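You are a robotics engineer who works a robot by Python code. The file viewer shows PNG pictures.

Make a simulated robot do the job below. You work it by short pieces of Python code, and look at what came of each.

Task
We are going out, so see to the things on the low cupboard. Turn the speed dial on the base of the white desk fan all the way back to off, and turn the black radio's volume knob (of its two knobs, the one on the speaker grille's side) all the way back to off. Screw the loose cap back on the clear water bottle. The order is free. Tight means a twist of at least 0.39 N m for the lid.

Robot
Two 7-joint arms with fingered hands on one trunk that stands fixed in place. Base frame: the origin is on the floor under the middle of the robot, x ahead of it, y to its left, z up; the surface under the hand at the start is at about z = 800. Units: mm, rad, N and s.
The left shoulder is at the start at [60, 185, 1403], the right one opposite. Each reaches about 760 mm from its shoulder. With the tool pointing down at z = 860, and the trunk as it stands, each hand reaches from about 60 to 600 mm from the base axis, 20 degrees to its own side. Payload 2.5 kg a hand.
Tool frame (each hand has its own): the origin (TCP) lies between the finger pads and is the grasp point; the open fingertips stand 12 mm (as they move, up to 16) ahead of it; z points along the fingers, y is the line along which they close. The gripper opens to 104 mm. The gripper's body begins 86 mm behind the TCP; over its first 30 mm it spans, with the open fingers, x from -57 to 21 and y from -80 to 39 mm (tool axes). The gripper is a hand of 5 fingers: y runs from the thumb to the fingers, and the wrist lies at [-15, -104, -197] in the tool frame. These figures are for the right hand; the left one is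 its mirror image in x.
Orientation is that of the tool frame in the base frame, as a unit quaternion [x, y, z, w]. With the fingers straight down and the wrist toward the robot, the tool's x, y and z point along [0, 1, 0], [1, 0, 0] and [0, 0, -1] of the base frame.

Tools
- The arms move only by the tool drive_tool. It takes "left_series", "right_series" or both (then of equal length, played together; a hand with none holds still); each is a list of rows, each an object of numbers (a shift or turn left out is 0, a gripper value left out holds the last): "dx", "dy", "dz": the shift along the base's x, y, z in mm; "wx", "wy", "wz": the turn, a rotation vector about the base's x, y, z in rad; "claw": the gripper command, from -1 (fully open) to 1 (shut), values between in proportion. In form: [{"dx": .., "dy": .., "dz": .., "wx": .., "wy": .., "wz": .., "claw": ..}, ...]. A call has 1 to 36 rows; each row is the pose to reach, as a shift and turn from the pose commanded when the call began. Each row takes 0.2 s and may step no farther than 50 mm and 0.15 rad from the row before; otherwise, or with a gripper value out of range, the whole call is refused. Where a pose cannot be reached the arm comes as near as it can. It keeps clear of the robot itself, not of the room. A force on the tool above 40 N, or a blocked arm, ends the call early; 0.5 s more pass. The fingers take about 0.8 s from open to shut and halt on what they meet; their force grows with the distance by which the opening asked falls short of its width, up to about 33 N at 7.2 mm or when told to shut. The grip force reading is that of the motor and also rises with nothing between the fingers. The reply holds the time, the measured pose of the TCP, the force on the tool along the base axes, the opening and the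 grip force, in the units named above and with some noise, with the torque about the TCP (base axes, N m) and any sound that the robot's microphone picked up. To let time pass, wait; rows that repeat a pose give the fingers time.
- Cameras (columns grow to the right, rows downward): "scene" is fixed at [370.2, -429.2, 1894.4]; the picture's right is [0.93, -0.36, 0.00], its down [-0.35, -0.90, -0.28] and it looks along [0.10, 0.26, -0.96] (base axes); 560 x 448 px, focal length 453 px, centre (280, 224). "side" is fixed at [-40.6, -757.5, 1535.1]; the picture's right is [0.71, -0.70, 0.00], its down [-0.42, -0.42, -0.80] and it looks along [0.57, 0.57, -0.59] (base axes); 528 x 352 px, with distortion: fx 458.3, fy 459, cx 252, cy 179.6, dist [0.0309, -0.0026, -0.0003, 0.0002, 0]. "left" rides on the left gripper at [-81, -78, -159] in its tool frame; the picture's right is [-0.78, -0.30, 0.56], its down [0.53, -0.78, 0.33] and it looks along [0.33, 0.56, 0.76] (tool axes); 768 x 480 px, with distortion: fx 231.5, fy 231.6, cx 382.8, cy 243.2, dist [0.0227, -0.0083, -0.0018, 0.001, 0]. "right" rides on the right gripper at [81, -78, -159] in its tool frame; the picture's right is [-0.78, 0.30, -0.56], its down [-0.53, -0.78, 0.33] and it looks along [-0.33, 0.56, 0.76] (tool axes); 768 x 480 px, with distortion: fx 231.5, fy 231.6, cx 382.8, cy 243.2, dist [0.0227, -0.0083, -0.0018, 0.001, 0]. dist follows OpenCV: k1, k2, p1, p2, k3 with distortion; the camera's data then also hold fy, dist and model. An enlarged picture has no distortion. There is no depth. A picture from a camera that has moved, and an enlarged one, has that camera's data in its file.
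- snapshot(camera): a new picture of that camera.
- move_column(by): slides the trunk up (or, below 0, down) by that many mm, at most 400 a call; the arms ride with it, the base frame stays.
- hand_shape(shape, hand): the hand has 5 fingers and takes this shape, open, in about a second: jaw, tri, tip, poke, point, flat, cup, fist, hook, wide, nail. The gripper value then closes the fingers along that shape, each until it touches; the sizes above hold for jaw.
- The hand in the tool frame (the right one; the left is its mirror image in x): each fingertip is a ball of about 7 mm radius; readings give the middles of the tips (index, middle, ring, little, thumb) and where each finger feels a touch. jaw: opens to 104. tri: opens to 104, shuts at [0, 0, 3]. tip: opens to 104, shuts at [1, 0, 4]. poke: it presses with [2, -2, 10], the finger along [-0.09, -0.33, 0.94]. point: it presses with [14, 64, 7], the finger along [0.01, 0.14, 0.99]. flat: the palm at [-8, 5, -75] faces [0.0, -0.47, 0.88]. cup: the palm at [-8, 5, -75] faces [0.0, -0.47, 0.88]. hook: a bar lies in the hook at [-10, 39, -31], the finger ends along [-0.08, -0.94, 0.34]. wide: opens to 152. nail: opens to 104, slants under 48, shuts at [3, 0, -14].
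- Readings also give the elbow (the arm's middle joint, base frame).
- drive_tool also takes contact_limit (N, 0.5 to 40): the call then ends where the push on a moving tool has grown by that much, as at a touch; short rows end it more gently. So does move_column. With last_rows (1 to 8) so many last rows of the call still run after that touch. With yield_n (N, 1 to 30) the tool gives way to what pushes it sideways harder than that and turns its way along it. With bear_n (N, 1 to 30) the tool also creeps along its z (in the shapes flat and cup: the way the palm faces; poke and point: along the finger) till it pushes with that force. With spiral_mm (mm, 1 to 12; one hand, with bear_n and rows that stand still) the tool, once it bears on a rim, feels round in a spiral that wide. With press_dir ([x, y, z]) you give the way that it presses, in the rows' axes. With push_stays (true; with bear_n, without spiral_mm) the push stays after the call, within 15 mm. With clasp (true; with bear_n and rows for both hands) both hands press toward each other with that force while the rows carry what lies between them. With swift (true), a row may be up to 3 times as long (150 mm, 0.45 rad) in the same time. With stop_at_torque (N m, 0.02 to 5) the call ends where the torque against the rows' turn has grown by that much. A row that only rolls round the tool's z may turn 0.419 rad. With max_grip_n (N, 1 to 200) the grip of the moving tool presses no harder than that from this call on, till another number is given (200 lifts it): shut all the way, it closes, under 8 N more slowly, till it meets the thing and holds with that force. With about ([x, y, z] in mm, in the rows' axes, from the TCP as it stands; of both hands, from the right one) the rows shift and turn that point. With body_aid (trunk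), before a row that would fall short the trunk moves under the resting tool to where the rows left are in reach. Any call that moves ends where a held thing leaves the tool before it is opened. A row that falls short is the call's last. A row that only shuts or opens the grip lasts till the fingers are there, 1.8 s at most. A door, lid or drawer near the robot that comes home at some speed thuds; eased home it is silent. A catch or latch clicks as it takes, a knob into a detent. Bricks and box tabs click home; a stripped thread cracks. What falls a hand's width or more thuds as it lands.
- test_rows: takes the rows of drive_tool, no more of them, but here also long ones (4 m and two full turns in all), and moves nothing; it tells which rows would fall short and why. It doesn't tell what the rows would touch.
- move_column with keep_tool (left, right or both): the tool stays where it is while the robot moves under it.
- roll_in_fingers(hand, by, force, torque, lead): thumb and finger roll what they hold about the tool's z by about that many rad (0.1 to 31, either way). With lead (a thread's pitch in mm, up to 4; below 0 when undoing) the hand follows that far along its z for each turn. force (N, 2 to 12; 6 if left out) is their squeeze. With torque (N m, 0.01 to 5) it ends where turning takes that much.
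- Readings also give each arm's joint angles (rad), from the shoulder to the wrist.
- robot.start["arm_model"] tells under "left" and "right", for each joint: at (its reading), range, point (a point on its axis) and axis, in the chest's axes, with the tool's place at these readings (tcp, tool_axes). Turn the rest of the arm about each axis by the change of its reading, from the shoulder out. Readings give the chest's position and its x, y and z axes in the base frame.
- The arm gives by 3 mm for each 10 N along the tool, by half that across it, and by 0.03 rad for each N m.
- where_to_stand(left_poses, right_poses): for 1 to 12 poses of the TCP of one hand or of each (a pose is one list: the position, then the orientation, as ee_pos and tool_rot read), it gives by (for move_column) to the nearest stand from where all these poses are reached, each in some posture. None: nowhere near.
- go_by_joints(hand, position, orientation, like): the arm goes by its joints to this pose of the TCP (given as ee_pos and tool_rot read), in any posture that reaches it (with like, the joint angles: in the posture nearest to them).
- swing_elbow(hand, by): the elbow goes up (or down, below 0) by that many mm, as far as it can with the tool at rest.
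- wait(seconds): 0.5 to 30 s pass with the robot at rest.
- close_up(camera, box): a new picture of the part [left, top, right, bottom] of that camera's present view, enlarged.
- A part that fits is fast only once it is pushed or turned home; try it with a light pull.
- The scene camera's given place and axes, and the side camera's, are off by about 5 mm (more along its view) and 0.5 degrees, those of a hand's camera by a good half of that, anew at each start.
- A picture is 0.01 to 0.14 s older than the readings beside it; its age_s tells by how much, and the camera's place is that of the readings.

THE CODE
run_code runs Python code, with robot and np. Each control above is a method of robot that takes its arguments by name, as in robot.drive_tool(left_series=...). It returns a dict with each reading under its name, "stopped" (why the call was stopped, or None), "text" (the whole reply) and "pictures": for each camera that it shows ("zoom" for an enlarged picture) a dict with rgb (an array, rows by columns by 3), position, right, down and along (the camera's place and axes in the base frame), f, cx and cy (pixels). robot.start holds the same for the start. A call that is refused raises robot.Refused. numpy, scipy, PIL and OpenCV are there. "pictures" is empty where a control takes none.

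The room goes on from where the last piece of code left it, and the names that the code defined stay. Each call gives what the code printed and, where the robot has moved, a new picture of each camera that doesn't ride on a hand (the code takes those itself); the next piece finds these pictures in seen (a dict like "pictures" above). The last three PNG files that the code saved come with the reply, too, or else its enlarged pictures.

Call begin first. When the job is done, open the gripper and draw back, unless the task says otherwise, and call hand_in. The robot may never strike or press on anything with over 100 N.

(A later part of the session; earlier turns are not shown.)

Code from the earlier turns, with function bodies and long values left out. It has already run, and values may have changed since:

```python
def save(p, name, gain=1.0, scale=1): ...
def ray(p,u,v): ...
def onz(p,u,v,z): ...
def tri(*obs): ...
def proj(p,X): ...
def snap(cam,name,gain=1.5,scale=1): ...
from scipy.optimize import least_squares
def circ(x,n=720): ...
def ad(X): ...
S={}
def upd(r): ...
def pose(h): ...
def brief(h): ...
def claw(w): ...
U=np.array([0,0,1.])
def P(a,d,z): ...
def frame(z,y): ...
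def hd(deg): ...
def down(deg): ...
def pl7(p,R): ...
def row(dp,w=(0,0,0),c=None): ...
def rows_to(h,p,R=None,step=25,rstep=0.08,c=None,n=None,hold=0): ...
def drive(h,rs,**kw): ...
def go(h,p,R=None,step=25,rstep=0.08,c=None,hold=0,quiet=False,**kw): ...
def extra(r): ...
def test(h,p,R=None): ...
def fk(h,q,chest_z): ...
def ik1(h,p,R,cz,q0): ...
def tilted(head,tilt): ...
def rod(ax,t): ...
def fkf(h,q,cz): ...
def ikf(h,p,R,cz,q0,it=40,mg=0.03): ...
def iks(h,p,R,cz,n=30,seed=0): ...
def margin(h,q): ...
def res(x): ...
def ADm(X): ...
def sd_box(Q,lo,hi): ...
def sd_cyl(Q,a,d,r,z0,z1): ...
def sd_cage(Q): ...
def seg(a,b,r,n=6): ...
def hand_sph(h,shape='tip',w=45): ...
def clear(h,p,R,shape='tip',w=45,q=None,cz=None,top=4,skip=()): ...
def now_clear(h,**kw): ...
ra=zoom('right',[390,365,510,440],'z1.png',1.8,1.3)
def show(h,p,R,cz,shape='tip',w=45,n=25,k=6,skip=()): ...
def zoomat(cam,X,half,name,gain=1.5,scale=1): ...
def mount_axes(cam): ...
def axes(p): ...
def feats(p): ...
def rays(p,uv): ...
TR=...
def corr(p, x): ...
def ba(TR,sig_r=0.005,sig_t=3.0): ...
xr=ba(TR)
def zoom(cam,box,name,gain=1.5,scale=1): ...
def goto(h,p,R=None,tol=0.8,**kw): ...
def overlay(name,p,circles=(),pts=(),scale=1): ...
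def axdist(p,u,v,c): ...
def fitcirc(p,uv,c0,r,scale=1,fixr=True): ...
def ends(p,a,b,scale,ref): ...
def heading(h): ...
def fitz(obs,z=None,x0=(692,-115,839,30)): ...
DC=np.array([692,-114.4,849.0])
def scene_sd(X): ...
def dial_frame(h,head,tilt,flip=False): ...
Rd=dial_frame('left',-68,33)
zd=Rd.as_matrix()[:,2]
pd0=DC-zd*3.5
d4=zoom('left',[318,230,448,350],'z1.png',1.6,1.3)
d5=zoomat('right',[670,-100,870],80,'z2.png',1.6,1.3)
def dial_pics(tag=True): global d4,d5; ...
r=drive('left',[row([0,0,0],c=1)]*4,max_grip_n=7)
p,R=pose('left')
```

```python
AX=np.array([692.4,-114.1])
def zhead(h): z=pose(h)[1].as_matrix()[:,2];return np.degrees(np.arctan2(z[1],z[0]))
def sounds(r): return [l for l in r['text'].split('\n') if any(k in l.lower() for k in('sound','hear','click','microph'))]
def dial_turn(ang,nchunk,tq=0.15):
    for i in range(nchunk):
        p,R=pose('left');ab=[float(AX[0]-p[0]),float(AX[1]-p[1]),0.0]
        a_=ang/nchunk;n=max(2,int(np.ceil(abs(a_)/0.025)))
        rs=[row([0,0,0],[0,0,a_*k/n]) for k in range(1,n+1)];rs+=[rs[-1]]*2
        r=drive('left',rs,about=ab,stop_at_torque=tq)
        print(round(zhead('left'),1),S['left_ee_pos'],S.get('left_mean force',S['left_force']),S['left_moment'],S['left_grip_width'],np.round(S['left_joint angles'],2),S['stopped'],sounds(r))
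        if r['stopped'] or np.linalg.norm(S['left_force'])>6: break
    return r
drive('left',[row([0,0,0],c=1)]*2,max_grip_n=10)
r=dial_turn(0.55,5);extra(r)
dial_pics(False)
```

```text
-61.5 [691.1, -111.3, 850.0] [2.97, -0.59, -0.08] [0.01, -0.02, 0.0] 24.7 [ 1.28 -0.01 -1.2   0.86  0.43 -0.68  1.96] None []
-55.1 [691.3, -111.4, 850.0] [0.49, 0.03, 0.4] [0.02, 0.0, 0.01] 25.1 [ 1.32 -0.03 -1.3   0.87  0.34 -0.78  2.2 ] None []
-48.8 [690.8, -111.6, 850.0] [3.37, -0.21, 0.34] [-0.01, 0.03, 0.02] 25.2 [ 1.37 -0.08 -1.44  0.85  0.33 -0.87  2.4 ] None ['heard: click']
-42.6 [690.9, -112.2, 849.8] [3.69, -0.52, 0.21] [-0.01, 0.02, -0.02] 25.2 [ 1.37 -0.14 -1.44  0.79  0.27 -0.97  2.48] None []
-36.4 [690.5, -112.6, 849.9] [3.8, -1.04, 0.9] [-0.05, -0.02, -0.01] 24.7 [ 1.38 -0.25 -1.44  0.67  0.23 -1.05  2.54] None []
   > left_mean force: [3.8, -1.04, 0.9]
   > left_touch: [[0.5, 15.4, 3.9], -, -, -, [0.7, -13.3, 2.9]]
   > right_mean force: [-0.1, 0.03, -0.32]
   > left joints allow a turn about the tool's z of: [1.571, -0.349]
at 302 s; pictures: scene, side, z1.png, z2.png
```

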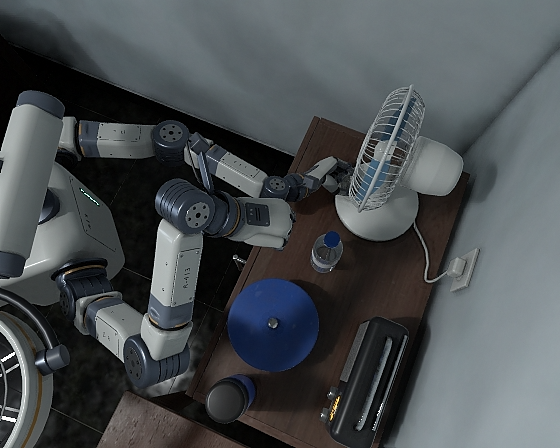

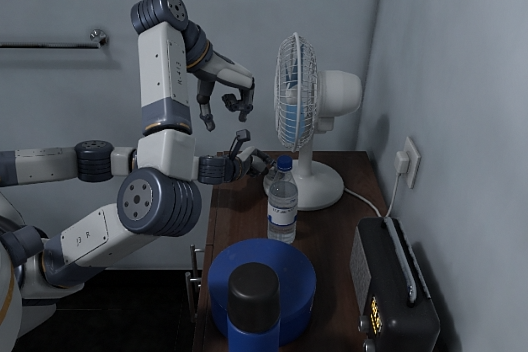

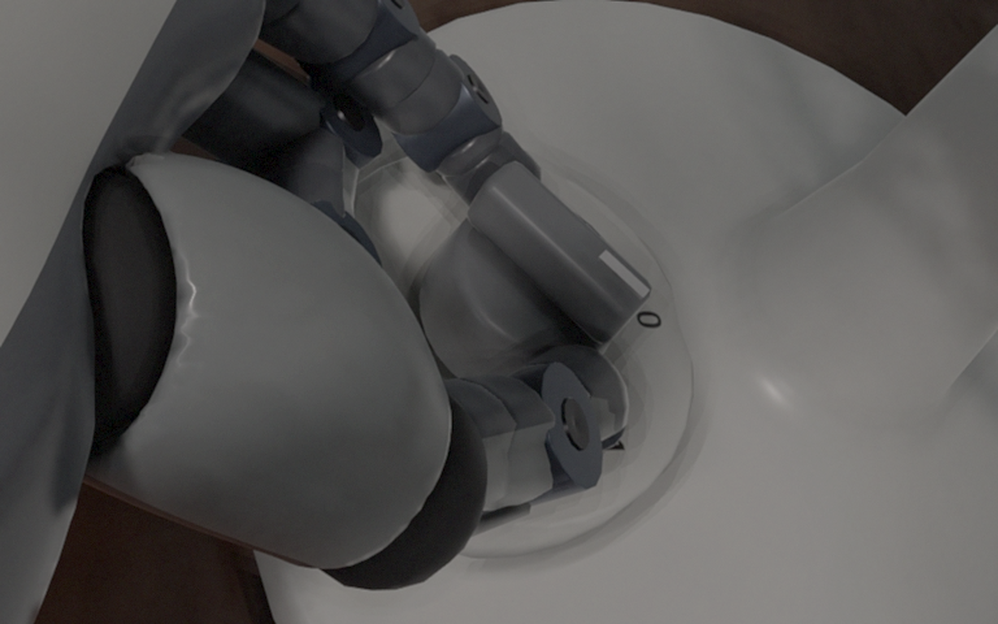

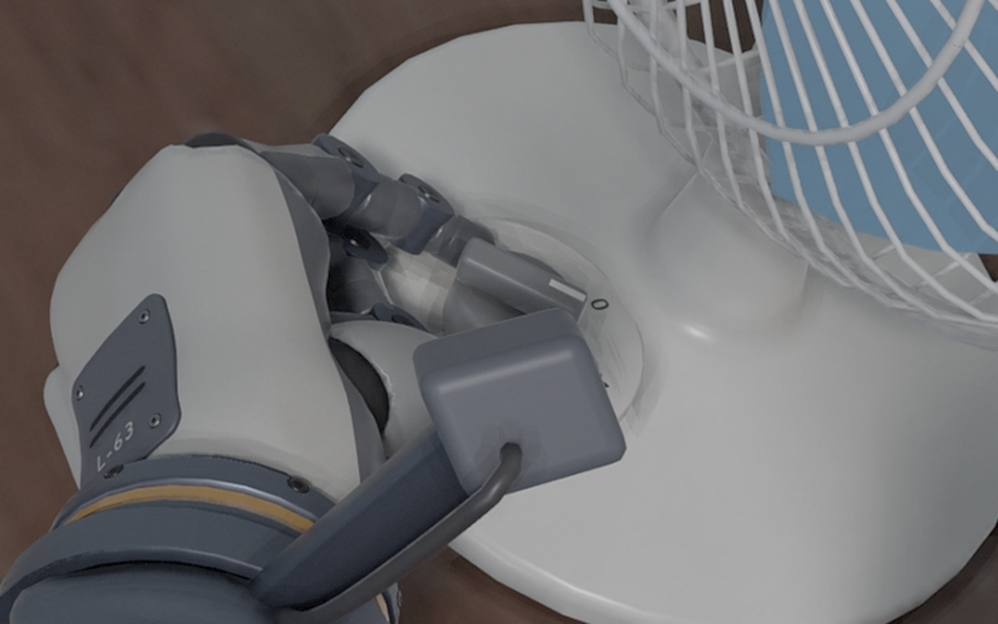

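```python
AX=np.array([693.0,-114.2])
def dial_regrip(head):
    r=drive('left',[row([0,0,0],c=claw(48))]*3)
    p,R=pose('left');Rn=dial_frame('left',head,33);pn=np.r_[AX,848.2]-Rn.as_matrix()[:,2]*3.5
    go('left',pn,Rn,step=5,rstep=0.05,hold=3,contact_limit=3)
    if S['stopped']: return False
    p,R=pose('left')
    if np.linalg.norm(p-pn)>0.9: drive('left',[row(pn-p)]*3);brief('left')
    r=drive('left',[row([0,0,0],c=1)]*3,max_grip_n=7)
    r=drive('left',[row([0,0,0],c=1)]*3,max_grip_n=9);brief('left');extra(r)
    return True
if dial_regrip(-68):
    dial_pics(False)
    import shutil;shutil.copy('z2.png','z0.png')
    r=dial_turn(0.53,5);extra(r)
    dial_pics(False)
```

```text
left t 309.1 pos [ 692.4 -110.7  849.8] rot [ 0.491  0.729 -0.267  0.396] F [0.7, -0.4, -0.4] M [-0.01, 0.01, -0.02] w 47.5 g 0.0 stopped None
   elbow [326.8, 175.2, 958.8] q [1.395, 0.031, -1.45, 0.789, 0.778, -0.497, 1.861] chest z 1005.6
   > left_mean force: [0.22, -0.01, -0.15]
   > right_mean force: [-0.05, 0.08, 0.1]
   > left joints allow a turn about the tool's z of: [0.873, -0.524]
left t 309.8 pos [ 690.7 -112.8  850.8] rot [ 0.491  0.729 -0.267  0.396] F [0.9, 0.1, -0.1] M [-0.05, 0.01, 0.01] w 47.5 g 0.0 stopped None
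left t 312.6 pos [ 690.9 -113.   850.4] rot [ 0.491  0.729 -0.267  0.396] F [1.7, -0.5, -0.1] M [0.01, 0.0, -0.01] w 25.3 g 9.2 stopped None
   > left_mean force: [1.55, -0.39, 0.26]
   > left_touch: [[-0.2, 15.2, 4.1], -, -, -, [1.3, -13.8, 3.3]]
   > right_mean force: [0.18, 0.26, 0.01]
   > left joints allow a turn about the tool's z of: [0.873, -0.524]
-62.0 [692.0, -111.9, 849.3] [-0.1, -1.01, 0.22] [0.01, -0.02, -0.02] 25.4 [ 1.38  0.   -1.43  0.83  0.57 -0.61  2.08] None []
-56.4 [691.9, -111.7, 849.5] [0.57, -2.53, -0.27] [-0.02, 0.01, 0.0] 25.3 [ 1.37 -0.03 -1.42  0.84  0.44 -0.74  2.23] None []
-50.0 [692.4, -114.1, 851.4] [-0.3, -1.68, 0.15] [-0.01, -0.01, -0.01] 25.3 [ 1.41 -0.08 -1.5   0.83  0.41 -0.84  2.4 ] None []
-43.7 [692.3, -114.1, 851.5] [0.79, -2.22, -0.01] [-0.04, -0.02, -0.03] 25.1 [ 1.41 -0.15 -1.5   0.77  0.36 -0.94  2.47] None []
-37.8 [691.9, -114.1, 851.3] [1.79, -2.06, -0.1] [0.05, -0.03, 0.04] 25.1 [ 1.41 -0.23 -1.5   0.67  0.32 -1.02  2.54] None []
   > left_mean force: [1.79, -2.06, -0.1]
   > left_touch: [[0.7, 15.8, 4.5], -, -, -, [0.0, -15.4, 2.4]]
   > right_mean force: [-0.44, 0.02, -0.06]
   > left joints allow a turn about the tool's z of: [1.571, -0.349]
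at 322 s; pictures: scene, side, z0.png, z1.png, z2.png
```

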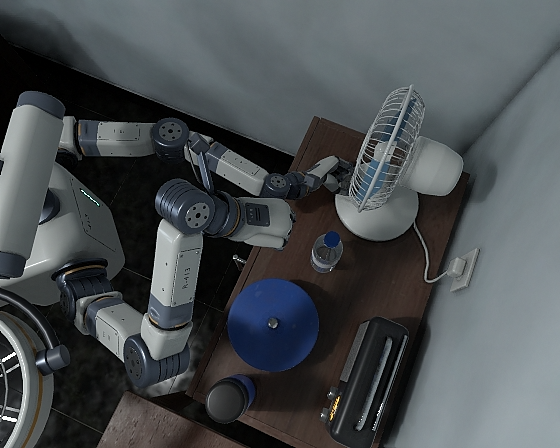

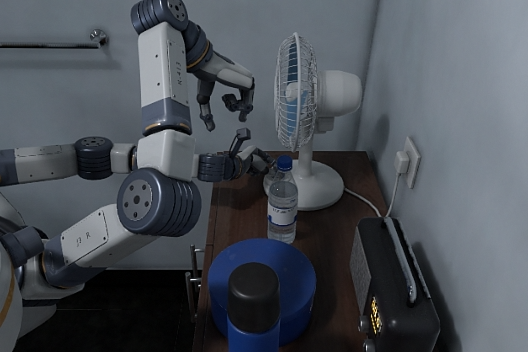

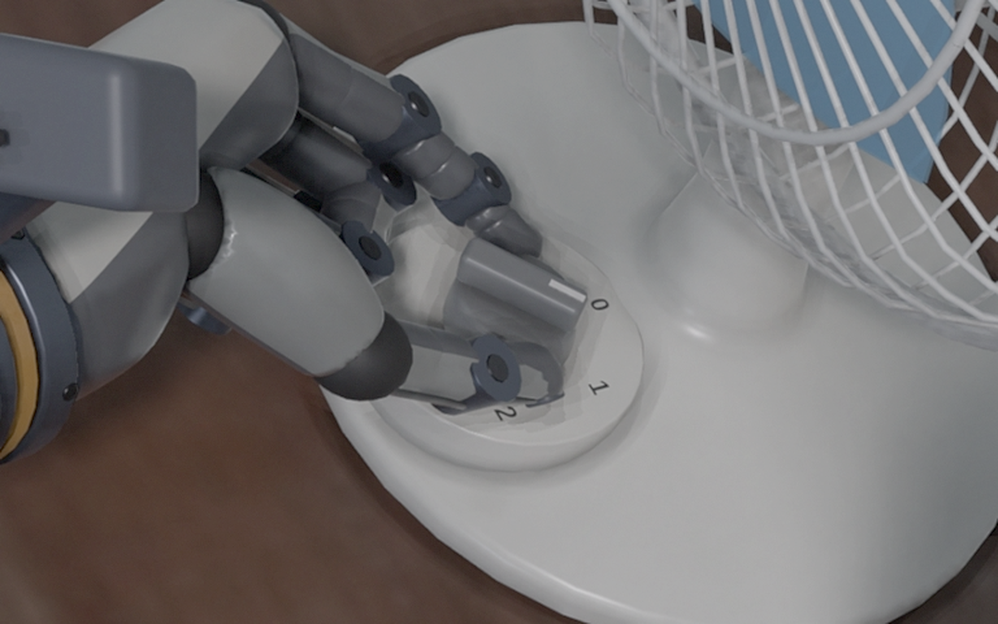

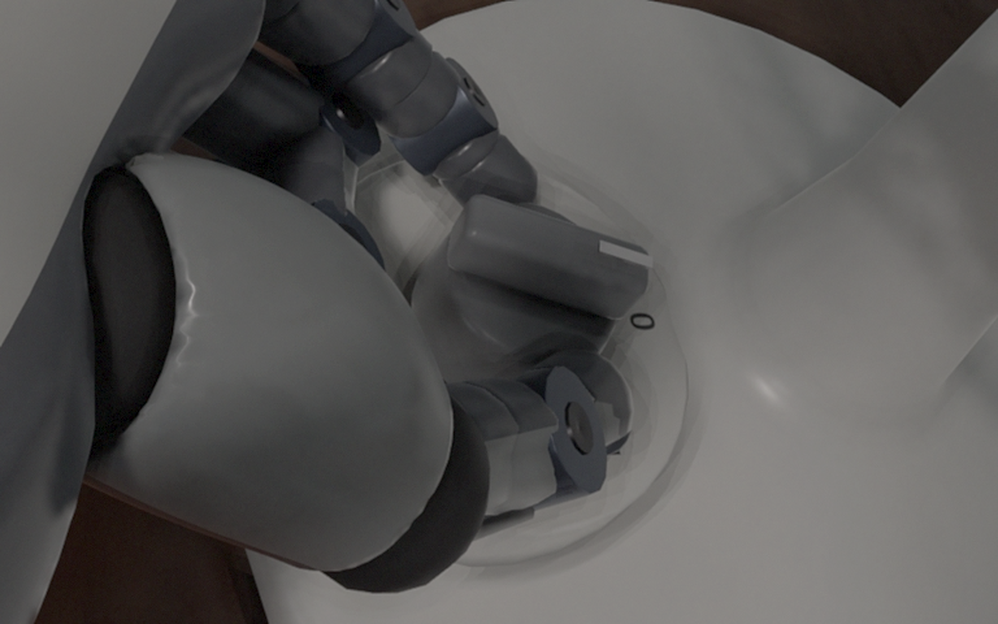

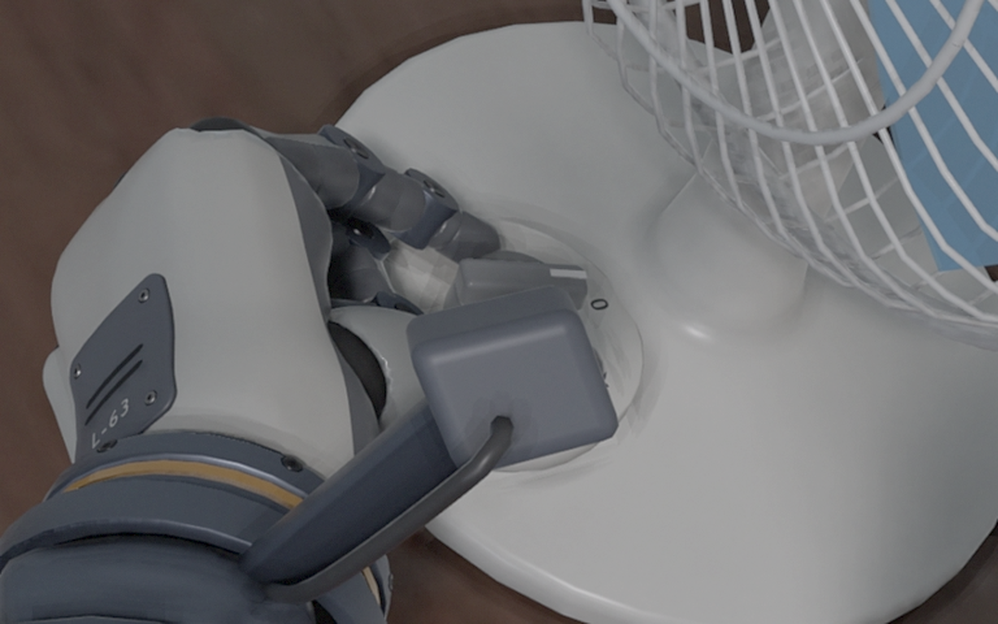

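```python
AX=np.array([692.6,-114.4])
def dial_regrip(head):
    r=drive('left',[row([0,0,0],c=claw(48))]*3)
    Rn=dial_frame('left',head,33);pn=np.r_[AX,848.2]-Rn.as_matrix()[:,2]*3.5
    go('left',pn,Rn,step=5,rstep=0.05,hold=3,contact_limit=3)
    if S['stopped']: return False
    r=drive('left',[row([0,0,0],c=1)]*3,max_grip_n=7)
    r=drive('left',[row([0,0,0],c=1)]*3,max_grip_n=9);brief('left');extra(r)
    return True
if dial_regrip(-68):
    for k in range(8):
        r=dial_turn(0.07,1,tq=0.12)
        if r['stopped'] or S['left_moment'][2]<-0.12 or np.linalg.norm(S['left_force'])>6: break
    extra(r)
    dial_pics(False)
```

```text
left t 326.8 pos [ 690.  -111.1  850.1] rot [ 0.491  0.73  -0.266  0.395] F [0.5, -0.4, -0.7] M [0.0, 0.0, 0.0] w 48.6 g 0.1 stopped None
   elbow [329.5, 177.5, 963.8] q [1.426, 0.04, -1.515, 0.806, 0.801, -0.49, 1.909] chest z 1002.1
   > left_mean force: [-0.13, -0.27, 0.29]
   > right_mean force: [0.12, -0.19, 0.02]
   > left joints allow a turn about the tool's z of: [0.873, -0.524]
left t 329.6 pos [ 690.4 -111.5  849.8] rot [ 0.491  0.73  -0.266  0.395] F [2.4, 0.4, 0.2] M [-0.01, -0.01, 0.01] w 25.3 g 9.3 stopped None
   > left_mean force: [2.34, 0.47, 0.56]
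   > left_touch: [[-0.5, 16.9, 3.7], -, -, -, [0.1, -13.6, 4.1]]
   > right_mean force: [0.02, 0.11, -0.22]
   > left joints allow a turn about the tool's z of: [0.873, -0.524]
-63.9 [691.5, -111.5, 850.0] [0.21, -0.23, 0.82] [-0.03, 0.01, -0.02] 25.7 [ 1.41  0.03 -1.5   0.83  0.65 -0.57  2.06] None []
-59.8 [691.3, -111.6, 850.0] [0.2, 0.26, 0.39] [0.03, 0.02, 0.04] 25.7 [ 1.4   0.01 -1.48  0.86  0.53 -0.66  2.19] None []
-55.9 [691.2, -111.6, 850.0] [0.2, 0.17, 0.35] [-0.04, -0.03, 0.01] 25.7 [ 1.4  -0.02 -1.48  0.87  0.46 -0.74  2.28] None []
-51.7 [691.2, -111.8, 850.0] [0.22, 0.21, -0.14] [-0.01, -0.02, 0.01] 25.7 [ 1.41 -0.05 -1.5   0.86  0.41 -0.81  2.38] None ['heard: click']
-48.2 [689.3, -111.8, 850.7] [2.2, -0.53, 0.88] [-0.03, 0.04, -0.12] 25.7 [ 1.4  -0.08 -1.5   0.84  0.37 -0.88  2.43] None []
-44.2 [689.8, -111.8, 850.5] [0.1, 0.34, 0.98] [-0.05, 0.0, -0.17] 25.6 [ 1.4  -0.13 -1.5   0.8   0.34 -0.94  2.48] None []
   > left_mean force: [0.1, 0.34, 0.98]
   > left_touch: [[-0.3, 16.7, 3.8], -, -, -, [0.1, -14.4, 3.6]]
   > right_mean force: [-0.17, 0.31, 0.02]
   > left joints allow a turn about the tool's z of: [1.222, -0.524]
at 338 s; pictures: scene, side, z1.png, z2.png
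```

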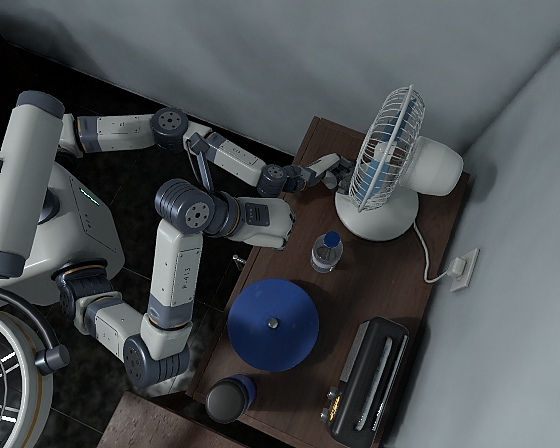

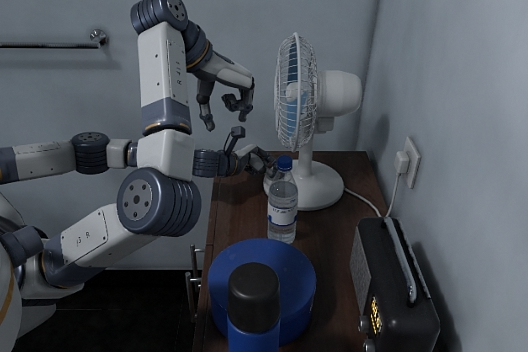

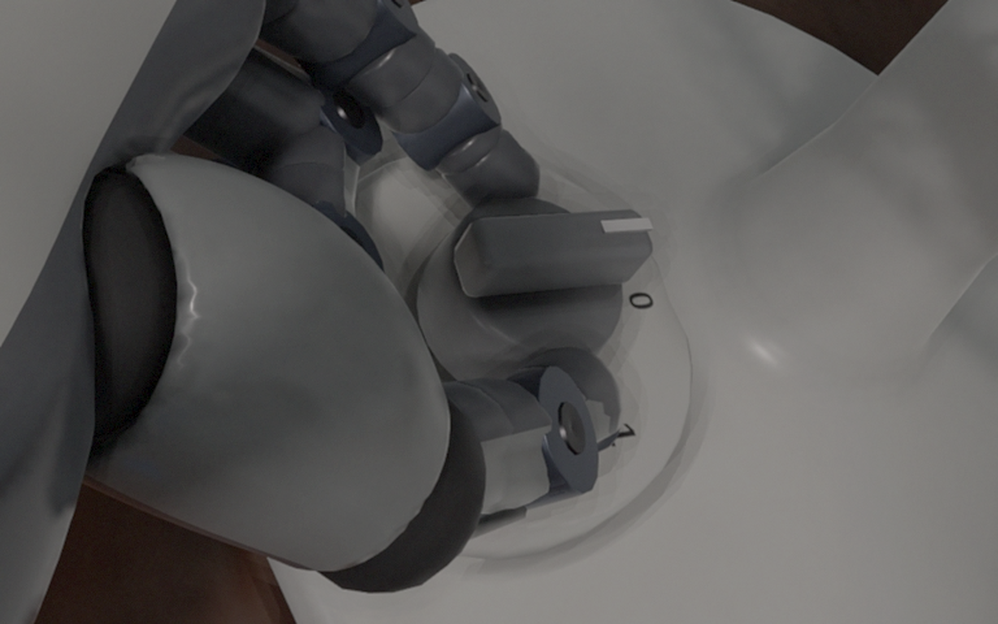

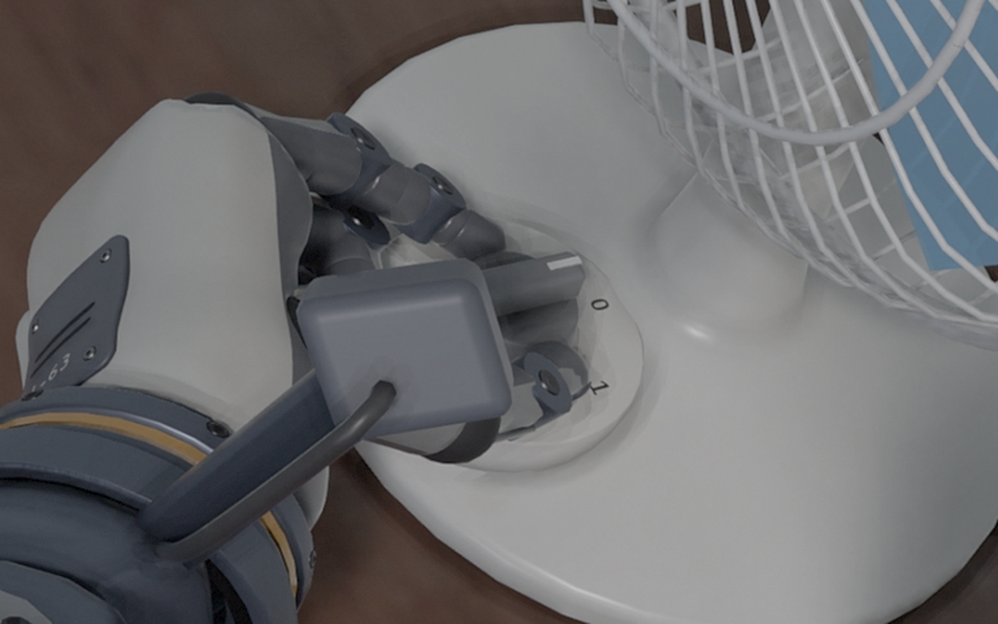

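```python
r=drive('left',[row([0,0,0],c=claw(48))]*4);brief('left');extra(r)
p,R=pose('left');zz=R.as_matrix()[:,2]
go('left',p-zz*50,R,step=8,contact_limit=3)
go('left',[560,0,960],dial_frame('left',-65,30),step=20)
e1=zoomat('right',[692,-114,855],64,'z1.png',1.5,1.3)
c=np.array([692,-114.4,865.5]);v=hd(-43)
overlay('z1.png',e1,[],[c,c+v*15,c-v*15],1.3)
fa=zoomat('right',[700,-130,1070],150,'z2.png',1.5,1)
upd(robot.wait(seconds=2))
fb=zoomat('right',[700,-130,1070],150,'z3.png',1.5,1)
```

```text
left t 339.4 pos [ 689.1 -113.   850.5] rot [ 0.33   0.814 -0.178  0.443] F [0.0, 1.0, 0.6] M [0.02, 0.04, 0.0] w 47.8 g 0.1 stopped None
   > left_mean force: [-0.25, -0.03, 0.41]
   > right_mean force: [0.14, -0.01, 0.0]
   > left joints allow a turn about the tool's z of: [1.222, -0.524]
left t 341.8 pos [660.5 -84.8 879.1] rot [ 0.329  0.815 -0.179  0.443] F [0.5, 0.0, -1.5] M [-0.02, 0.0, 0.0] w 47.8 g 0.0 stopped None
   elbow [330.9, 182.3, 969.4] q [1.44, 0.073, -1.487, 1.187, 0.36, -1.134, 2.52] chest z 1004.5
   > left joints allow a turn about the tool's z of: [1.396, -1.047]
left t 343.9 pos [558.8   2.1 955.9] rot [ 0.465  0.732 -0.264  0.423] F [0.1, 0.2, 0.1] M [-0.01, 0.02, -0.05] w 47.8 g 0.1 stopped None
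   elbow [274.2, 350.1, 999.7] q [1.534, 0.724, -1.386, 1.92, 0.684, -0.956, 2.253] chest z 1005.0
   > left joints allow a turn about the tool's z of: [6.283, -2.443]
at 346 s; pictures: scene, side, z1.png, z2.png, z3.png
```

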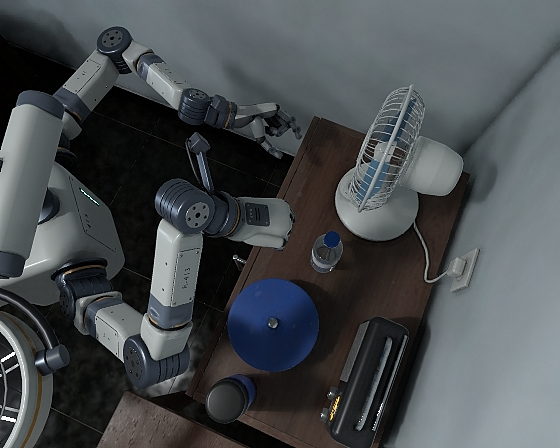

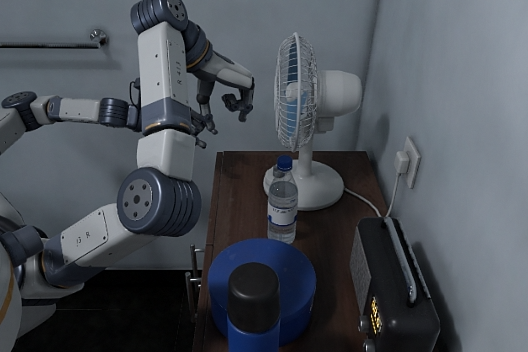

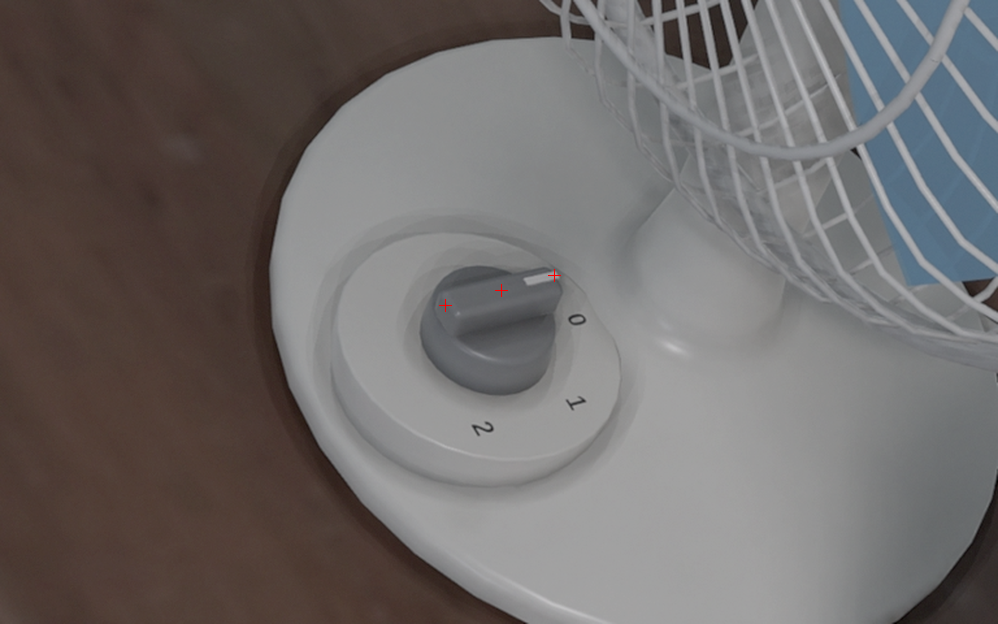

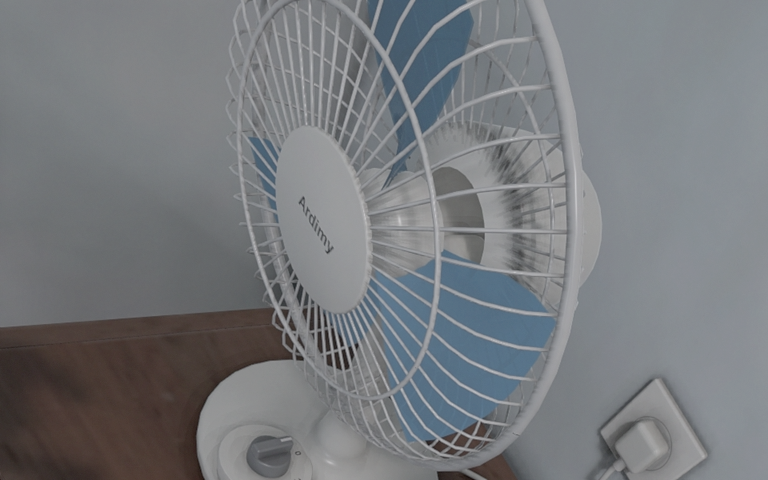

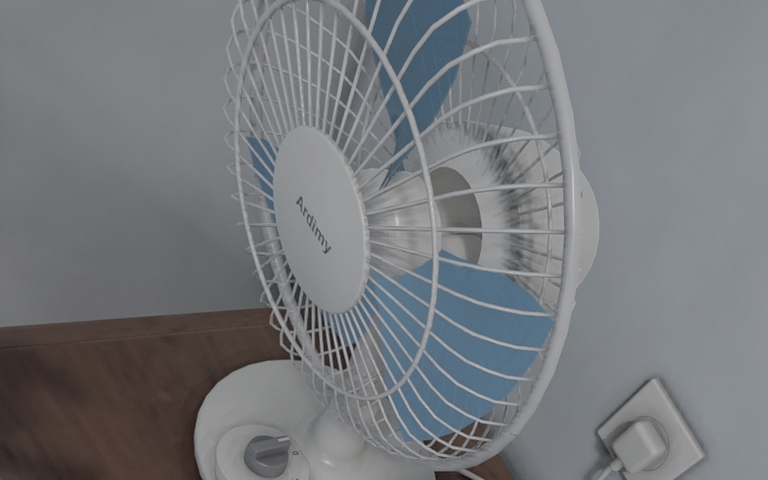

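```python
go('left',[500,60,960],dial_frame('left',-70,30),step=25)
r=upd(robot.move_column(by=200));brief('left');brief('right');print(S['right_elbow'],S['chest position'])
print(now_clear('right'),now_clear('left'))
K0=np.array([447,-542,857.])
pv=P(-10,610,1060);Rv=down(-50)
q,ok=ikf('right',pv,Rv,1205,S['right_joint angles']);print(q,ok,clear('right',pv,Rv,'tip',46,q,1205))
test('right',pv+[0,0,100],Rv)
```

```text
left t 347.1 pos [502.   57.6 964. ] rot [ 0.499  0.708 -0.289  0.408] F [-0.3, 0.1, 0.2] M [-0.02, 0.0, 0.0] w 47.8 g 0.1 stopped None
   elbow [209.7, 412.7, 1004.4] q [1.527, 1.052, -1.34, 2.154, 0.887, -0.824, 2.087] chest z 1005.0
   > left joints allow a turn about the tool's z of: [6.283, -2.443]
left t 350.1 pos [ 501.6   58.1 1161.9] rot [ 0.497  0.71  -0.289  0.408] F [0.3, 0.2, 1.0] M [0.02, -0.02, -0.03] w 47.8 g 0.0 stopped None
right t 350.1 pos [ 430.  -217.9 1338.5] rot [ 0.795  0.607  0.001 -0.001] F [-0.1, -0.2, 0.5] M [0.02, -0.03, 0.01] w 46.2 g 0.1 stopped None
[196.4, -352.2, 1364.3] [-0.2, -0.3, 1202.3]
[(226, 'cage', '[0, 30, 3]'), (241, 'flask', 'upper'), (321, 'bottle', '[0, 30, 3]'), (325, 'wall', '[-46, 32, -42]')] [(172, 'lwall', 'upper'), (212, 'cage', '[0, 31, 3]'), (312, 'bottle', '[0, -31, 3]'), (317, 'neck', '[0, 31, 3]')]
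[ 2.075  1.48  -1.914  1.891  1.047 -1.51   1.257] True [(97, 'flask', '[-46, -5, -52]'), (115, 'rhandle', '[0, 30, 3]'), (116, 'radio', '[0, 30, 3]'), (161, 'tin', '[0, -30, 3]')]
every row is in reach
right fingertips at the last pose, as now bent (base frame): [[444.0, -462.0, 1158.0], [415.0, -442.0, 1209.0], [401.0, -450.0, 1218.0], [392.0, -456.0, 1224.0], [404.0, -415.0, 1159.0]]
at 350 s; pictures: scene, side
```

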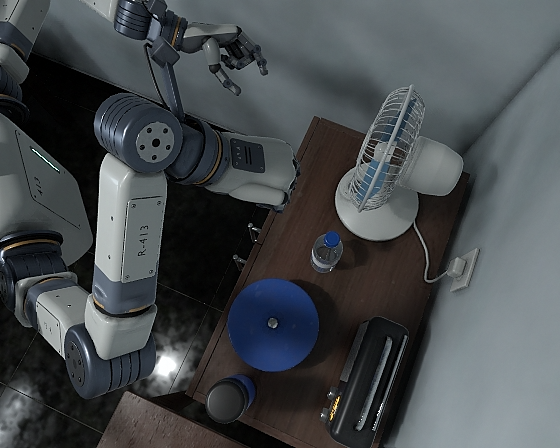

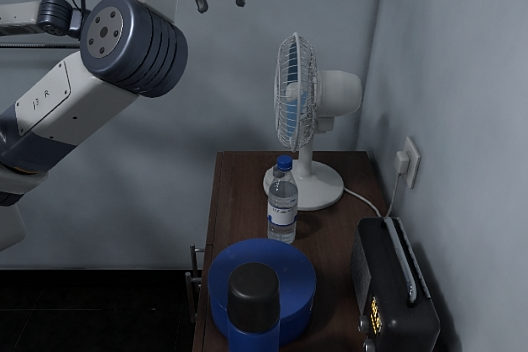

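```python
def visible(h,p,R,X,w=46):
    s=hand_sph(h,'tip',w)[:-5];cam=np.array([81 if h=='right' else -81,-78,-159.]);Xt=R.inv().apply(X-p);v=Xt-cam;L=np.linalg.norm(v);v/=L
    t=np.clip((s[:,:3]-cam)@v,0,L);dist=np.linalg.norm(s[:,:3]-cam-t[:,None]*v,axis=1)-s[:,3]
    return round(float(dist.min())),round(L),round(float(np.degrees(np.arccos(v@np.array([-0.33 if h=='right' else .33,.56,.76])))))
def fwd(head,s): return frame(hd(head)*np.sin(np.radians(s))-U*np.cos(np.radians(s)),hd(head))
K2=np.array([414.6,-575.7,857])
for a_,d_,z_,head,s_ in [(-60,650,980,-60,10),(-50,650,960,-70,15),(-50,660,940,-80,15),(-40,650,940,-90,20),(-70,650,960,-90,10)]:
    p=P(a_,d_,z_);R=fwd(head,s_);q,ok=ikf('right',p,R,1205,S['right_joint angles'],it=80)
    print(a_,d_,z_,head,s_,ok,np.round(q,2),clear('right',p,R,'tip',46,q,1205,top=3),visible('right',p,R,K0),visible('right',p,R,K2))
```

```text
-60 650 980 -60 10 True [ 1.97  1.54 -2.15  1.87  0.69 -1.3   1.57] [(32, 'radio', '[0, 30, 3]'), (44, 'flask', '[-15, -55, -132]'), (48, 'rhandle', '[5, 38, -20]')] (31, 316, 17) (14, 336, 13)
-50 650 960 -70 15 True [ 1.87  1.37 -2.22  1.84  0.62 -1.43  1.91] [(23, 'radio', '[0, 30, 3]'), (47, 'rhandle', '[5, 38, -20]'), (55, 'tin', '[0, -30, 3]')] (29, 300, 16) (17, 325, 12)
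-50 660 940 -80 15 True [ 1.8   1.22 -2.24  1.67  0.73 -1.47  2.08] [(11, 'radio', '[2, 34, -8]'), (38, 'rhandle', '[5, 38, -20]'), (40, 'tin', '[0, -30, 3]')] (28, 278, 15) (19, 306, 10)
-40 650 940 -90 20 True [ 1.72  1.06 -2.21  1.6   0.8  -1.65  2.26] [(25, 'radio', '[2, 34, -8]'), (33, 'tin', '[0, -30, 3]'), (53, 'rhandle', '[5, 38, -20]')] (33, 282, 15) (21, 314, 10)
-70 650 960 -90 10 True [ 1.88  1.26 -2.21  1.65  0.88 -1.57  2.06] [(27, 'radio', '[0, 30, 3]'), (50, 'rhandle', '[5, 38, -20]'), (60, 'tin', '[0, -30, 3]')] (45, 285, 20) (34, 309, 12)
at 350 s; pictures: none, as the robot has not moved
```

```python
Rv=fwd(-70,15)
go('right',P(-20,620,1150),fwd(-60,10),step=25)
print(now_clear('right'))
go('right',P(-45,640,1040),Rv,step=20)
print(now_clear('right'))
k1=zoomat('right',(K0+K2)/2,64,'z3.png',1.8,1.3)
go('right',P(-45,640,965),Rv,step=12,hold=2,contact_limit=3)
print(now_clear('right'))
k2=zoomat('right',(K0+K2)/2,64,'z1.png',1.8,1.3)
k3=snap('right','z2.png',1.6)
```

```text
right t 353.2 pos [ 424.  -454.  1152.4] rot [0.962 0.26  0.022 0.085] F [0.8, 0.1, 0.4] M [-0.02, 0.0, -0.01] w 46.2 g 0.0 stopped None
   elbow [116.6, -448.5, 1247.8] q [2.274, 1.377, -1.902, 1.873, 0.965, -1.763, 1.33] chest z 1204.4
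   > right joints allow a turn about the tool's z of: [1.396, -2.618]
[(139, 'flask', '[0, -30, 3]'), (179, 'wall', '[5, 38, -20]'), (185, 'rhandle', '[0, 30, 3]'), (203, 'radio', '[0, 30, 3]')]
right t 354.8 pos [ 420.9 -483.9 1039.3] rot [0.976 0.172 0.024 0.129] F [0.3, 0.5, 0.2] M [0.0, 0.0, 0.02] w 46.2 g 0.0 stopped None
   elbow [116.8, -447.1, 1220.9] q [1.986, 1.424, -2.032, 1.922, 0.71, -1.634, 1.71] chest z 1204.4
   > right joints allow a turn about the tool's z of: [1.92, -3.84]
[(75, 'flask', '[-46, -5, -52]'), (86, 'rhandle', '[0, 30, 3]'), (93, 'radio', '[0, 30, 3]'), (133, 'tin', '[0, -30, 3]')]
right t 358.3 pos [ 420.8 -486.   964.6] rot [0.977 0.171 0.021 0.126] F [-0.1, 0.1, -0.1] M [-0.02, 0.01, 0.02] w 46.2 g 0.0 stopped None
   elbow [126.9, -446.9, 1212.9] q [1.792, 1.384, -2.101, 1.876, 0.623, -1.491, 1.899] chest z 1204.4
   > left_mean force: [0.07, 0.22, 0.28]
   > right_mean force: [-0.06, -0.28, -0.06]
   > right joints allow a turn about the tool's z of: [1.745, -3.84]
[(33, 'radio', '[0, 30, 3]'), (56, 'rhandle', '[5, 38, -20]'), (57, 'flask', '[-15, -55, -132]'), (58, 'tin', '[0, -30, 3]')]
at 358 s; pictures: scene, side, z3.png, z1.png, z2.png
```

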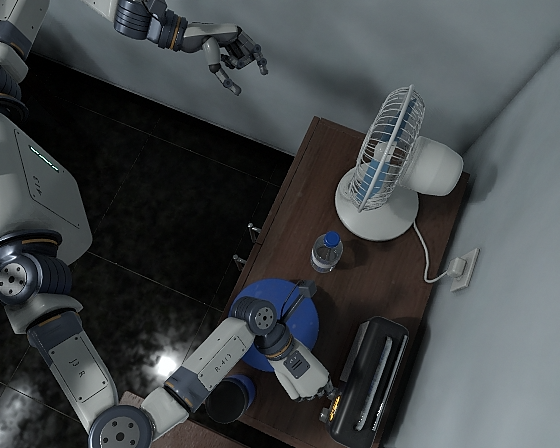

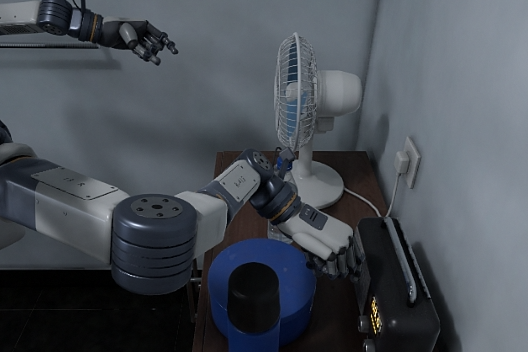

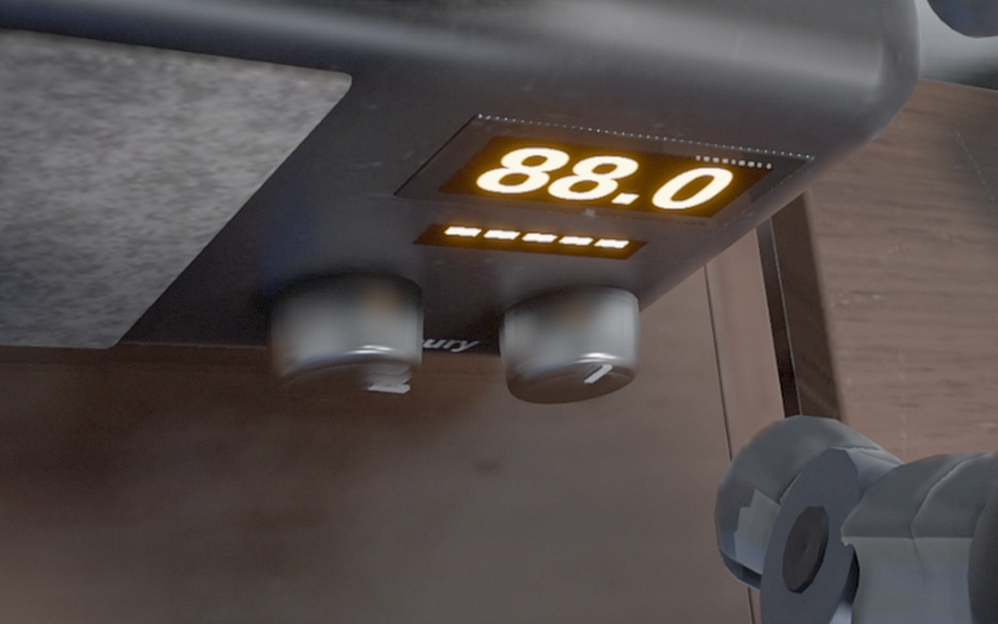

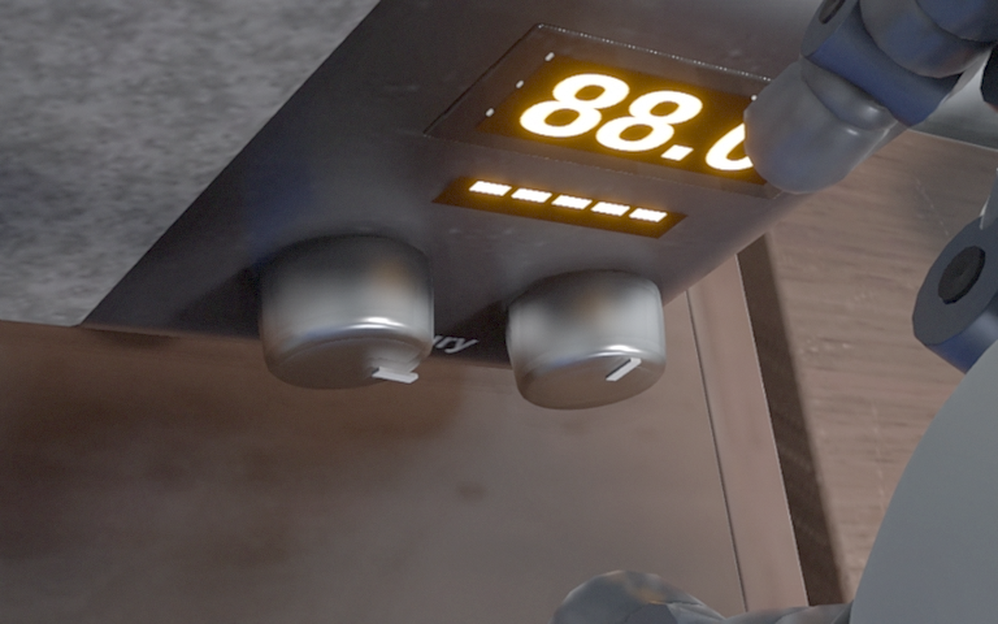

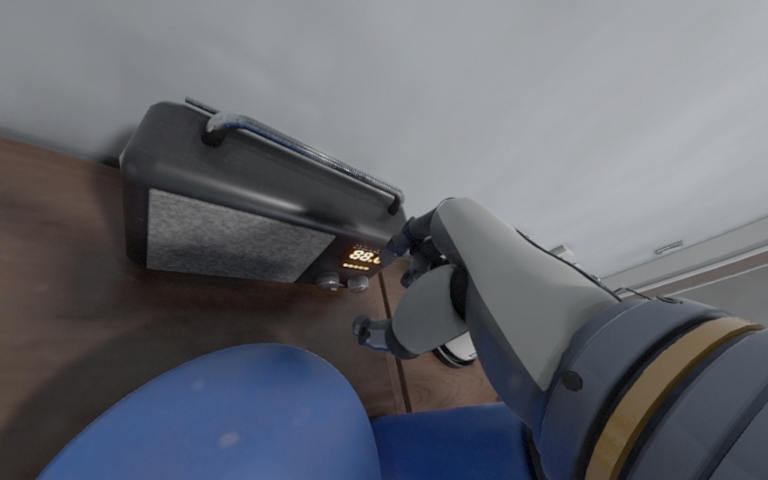

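```python
rac=corr(ra,xr)
def T3(a,b,c): return tri((k2,a[0]/1.3,a[1]/1.3),(k1,b[0]/1.3,b[1]/1.3),(rac,c[0]/1.3,c[1]/1.3))
for n,pts in dict(dot=[(677,153),(625,199),(545,407)],bar1=[(489,188),(462,232),(448,297)],bar5=[(648,215),(611,243),(495,425)],p1o=[(416,378),(408,389),(316,328)],p1i=[(375,373),(368,386),(309,301)],p2o=[(636,360),(608,367),(409,482)],p2i=[(610,378),(588,380),(383,476)]).items():
    X,e=T3(*pts);print(n,X,ad(X),e)
X,e=tri((k1,351/1.3,74/1.3),(rac,538/1.3,153/1.3));print('gTR',ad(X),e)
X,e=tri((k1,113/1.3,348/1.3),(k2,76/1.3,326/1.3),(rac,228/1.3,105/1.3));print('gBR',ad(X),e)
N=hd(-46.2);Lft=hd(43.8)
def sil_res(p,u,v,c,r,L):
    # signed distance of the ray to the solid cylinder (axis N, front centre c, length L)
    o,w=ray(p,u,v);t0=(c-o)@w;t=t0+np.linspace(-40,40,400);Q=o+t[:,None]*w-c
    ax=Q@N;rad=np.linalg.norm(Q-np.outer(ax,N),axis=1);e=2.0
    q=np.stack([rad-(r-e),np.abs(ax-L/2)-(L/2-e)],1)
    return np.min(np.linalg.norm(np.maximum(q,0),axis=1)+np.minimum(q.max(1),0))-e
def fitknob(obs,c0):
    s=least_squares(lambda x:[sil_res(p,u/1.3,v/1.3,x[:3],x[3],x[4]) for p,u,v in obs],np.r_[c0,14.5,17],diff_step=1e-5);return s.x,np.round(s.fun,1)
x1,e=fitknob([(k2,*uv) for uv in [(260,310),(265,355),(290,382),(335,389),(434,320),(431,275),(400,241),(350,234),(290,246)]]+[(k1,*uv) for uv in [(271,340),(280,380),(423,335),(415,285),(360,272)]]+[(rac,*uv) for uv in [(270,245),(281,222),(312,197),(378,245),(383,275),(360,312),(335,328)]],K0-N*8);print(x1,ad(x1[:3]),e)
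x2,e=fitknob([(k2,*uv) for uv in [(509,335),(518,388),(560,409),(620,399),(666,360),(661,300),(610,269),(550,277)]]+[(k1,*uv) for uv in [(501,345),(510,388),(550,403),(600,395),(639,350),(635,297),(590,286)]]+[(rac,*uv) for uv in [(337,430),(352,400),(380,376),(445,440),(452,472),(432,502),(405,517),(365,492)]],K2-N*8);print(x2,ad(x2[:3]),e)
overlay('z1.png',k2,[(x1[:3],N,x1[3]-1),(x1[:3]+N*x1[4],N,x1[3]),(x2[:3],N,x2[3]-1),(x2[:3]+N*x2[4],N,x2[3])],[x1[:3],x2[:3]],1.3)
```

```text
dot [ 432.457 -560.405  914.928] [-90.472 702.053 914.928] [1.1, 0.9, 1.1]
bar1 [ 448.025 -545.188  895.337] [-68.704 702.301 895.337] [1.3, 0.8, 1.1]
bar5 [ 426.608 -567.732  894.2  ] [-99.789 703.098 894.2  ] [1.2, 1.1, 1.2]
p1o [ 433.174 -537.604  860.5  ] [-73.842 686.437 860.5  ] [1.2, 0.9, 0.8]
p1i [ 438.538 -531.616  862.161] [-65.815 685.996 862.161] [1.1, 1.1, 1.4]
p2o [ 409.182 -561.764  874.972] [-107.891  686.556  874.972] [1.2, 1.0, 1.0]
p2i [ 408.709 -564.077  864.25 ] [-109.86   687.857  864.25 ] [1.3, 1.2, 1.0]
gTR [-28.676 703.609 941.683] [0.8, 0.8]
gBR [-28.176 701.324 836.765] [0.7, 1.2, 0.7]
[ 443.209 -529.24   863.737   13.114   15.555] [-60.832 687.618 863.737] [ 0.3 -0.2 -0.8 -0.7  0.1  0.2  0.8  1.   1.3  0.6  0.  -0.5 -1.1 -1.3  1.  -0.5 -0.8 -0.7 -0.6  0.6  1.1]
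[ 410.392 -561.819  863.485   13.248   15.56 ] [-107.074  687.451  863.485] [ 0.2 -0.4 -1.  -1.5 -0.4  0.4  1.2  1.3  1.1  0.5  0.8  0.3 -1.1 -0.5 -1.   0.1 -0.8 -1.  -1.3  0.3  1.2  0.7  0.6]
at 358 s; pictures: z1.png
```

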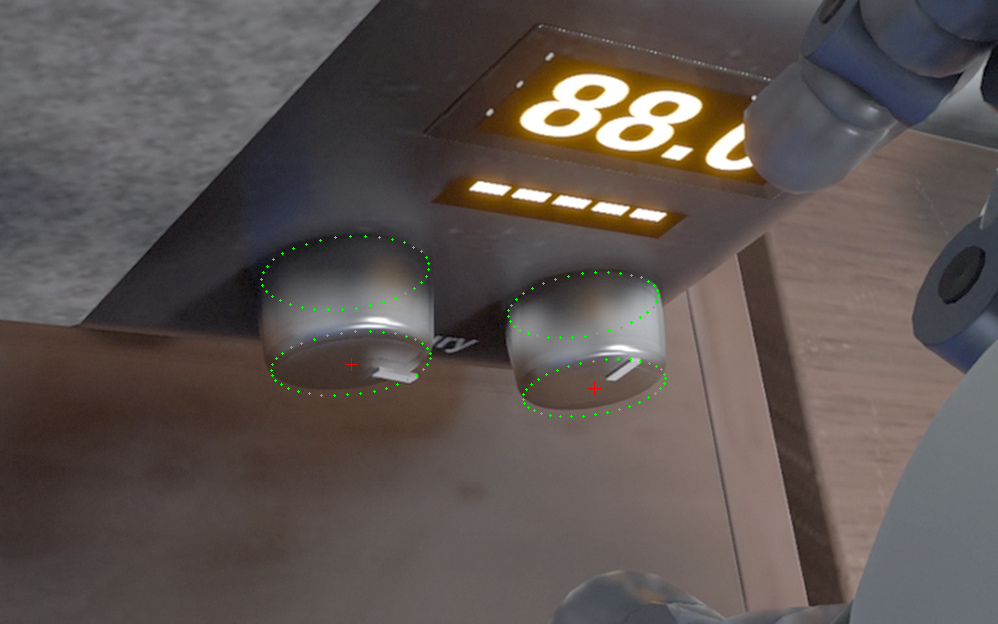

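```python
def uncorr(p): return corr(p,-xr)
k1r,k2r=uncorr(k1),uncorr(k2)
TR2=dict(TR)
for n,(a_,b_,c_) in dict(dot=[(677,153),(625,199),(545,407)],bar1=[(489,188),(462,232),(448,297)],bar5=[(648,215),(611,243),(495,425)],p1o=[(416,378),(408,389),(316,328)],p2o=[(636,360),(608,367),(409,482)],p2i=[(610,378),(588,380),(383,476)]).items():
    TR2[n]=[(k2r,a_[0]/1.3,a_[1]/1.3),(k1r,b_[0]/1.3,b_[1]/1.3),(ra,c_[0]/1.3,c_[1]/1.3)]
TR2['gTR']=TR['gTR']+[(k1r,351/1.3,74/1.3)];TR2['gBR']=TR['gBR']+[(k1r,113/1.3,348/1.3),(k2r,76/1.3,326/1.3)]
e1r=uncorr(e1)
TR2['1']=TR['1']+[(e1r,576/1.3,403/1.3)];TR2['2']=TR['2']+[(e1r,482/1.3,429/1.3)]
xr2=ba(TR2)
print(xr)
```

```text
x [-0.002  0.    -0.006  2.462 -2.828  3.143] sd [0.002 0.002 0.001 1.667 1.629 2.016] cost 16.753270799749636
cap [ 529.945 -148.74   816.006] [1.7, 0.5, 0.3, 1.0, 1.1]
mouth [ 558.537 -251.391 1015.082] [0.6, 0.6, 0.8, 0.7]
1 [ 685.481 -139.762  839.409] [0.4, 0.4, 0.7]
2 [ 666.545 -120.79   839.739] [0.5, 0.2, 0.8]
mark [ 683.029 -125.5    867.367] [0.0, 0.0]
mark2 [ 688.371 -118.642  866.756] [0.2, 0.2]
gTR [ 477.942 -519.227  940.731] [0.4, 0.5, 0.7]
gBR [ 476.214 -516.767  836.876] [0.9, 0.9, 1.4, 0.4]
gTL [ 571.987 -429.11   937.637] [0.3, 0.3]
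dot [ 433.307 -556.768  919.383] [0.6, 0.4, 0.2]
bar1 [ 448.557 -541.825  900.235] [0.8, 0.5, 0.4]
bar5 [ 427.643 -563.655  899.442] [0.7, 0.4, 0.3]
p1o [ 433.827 -534.838  865.583] [0.9, 0.6, 0.6]
p2o [ 410.375 -558.471  879.899] [0.8, 0.6, 0.2]
p2i [ 409.986 -560.449  869.825] [1.0, 0.6, 0.4]
[-0.004  0.    -0.004  2.027 -3.329  3.092]
at 358 s; pictures: none, as the robot has not moved
```

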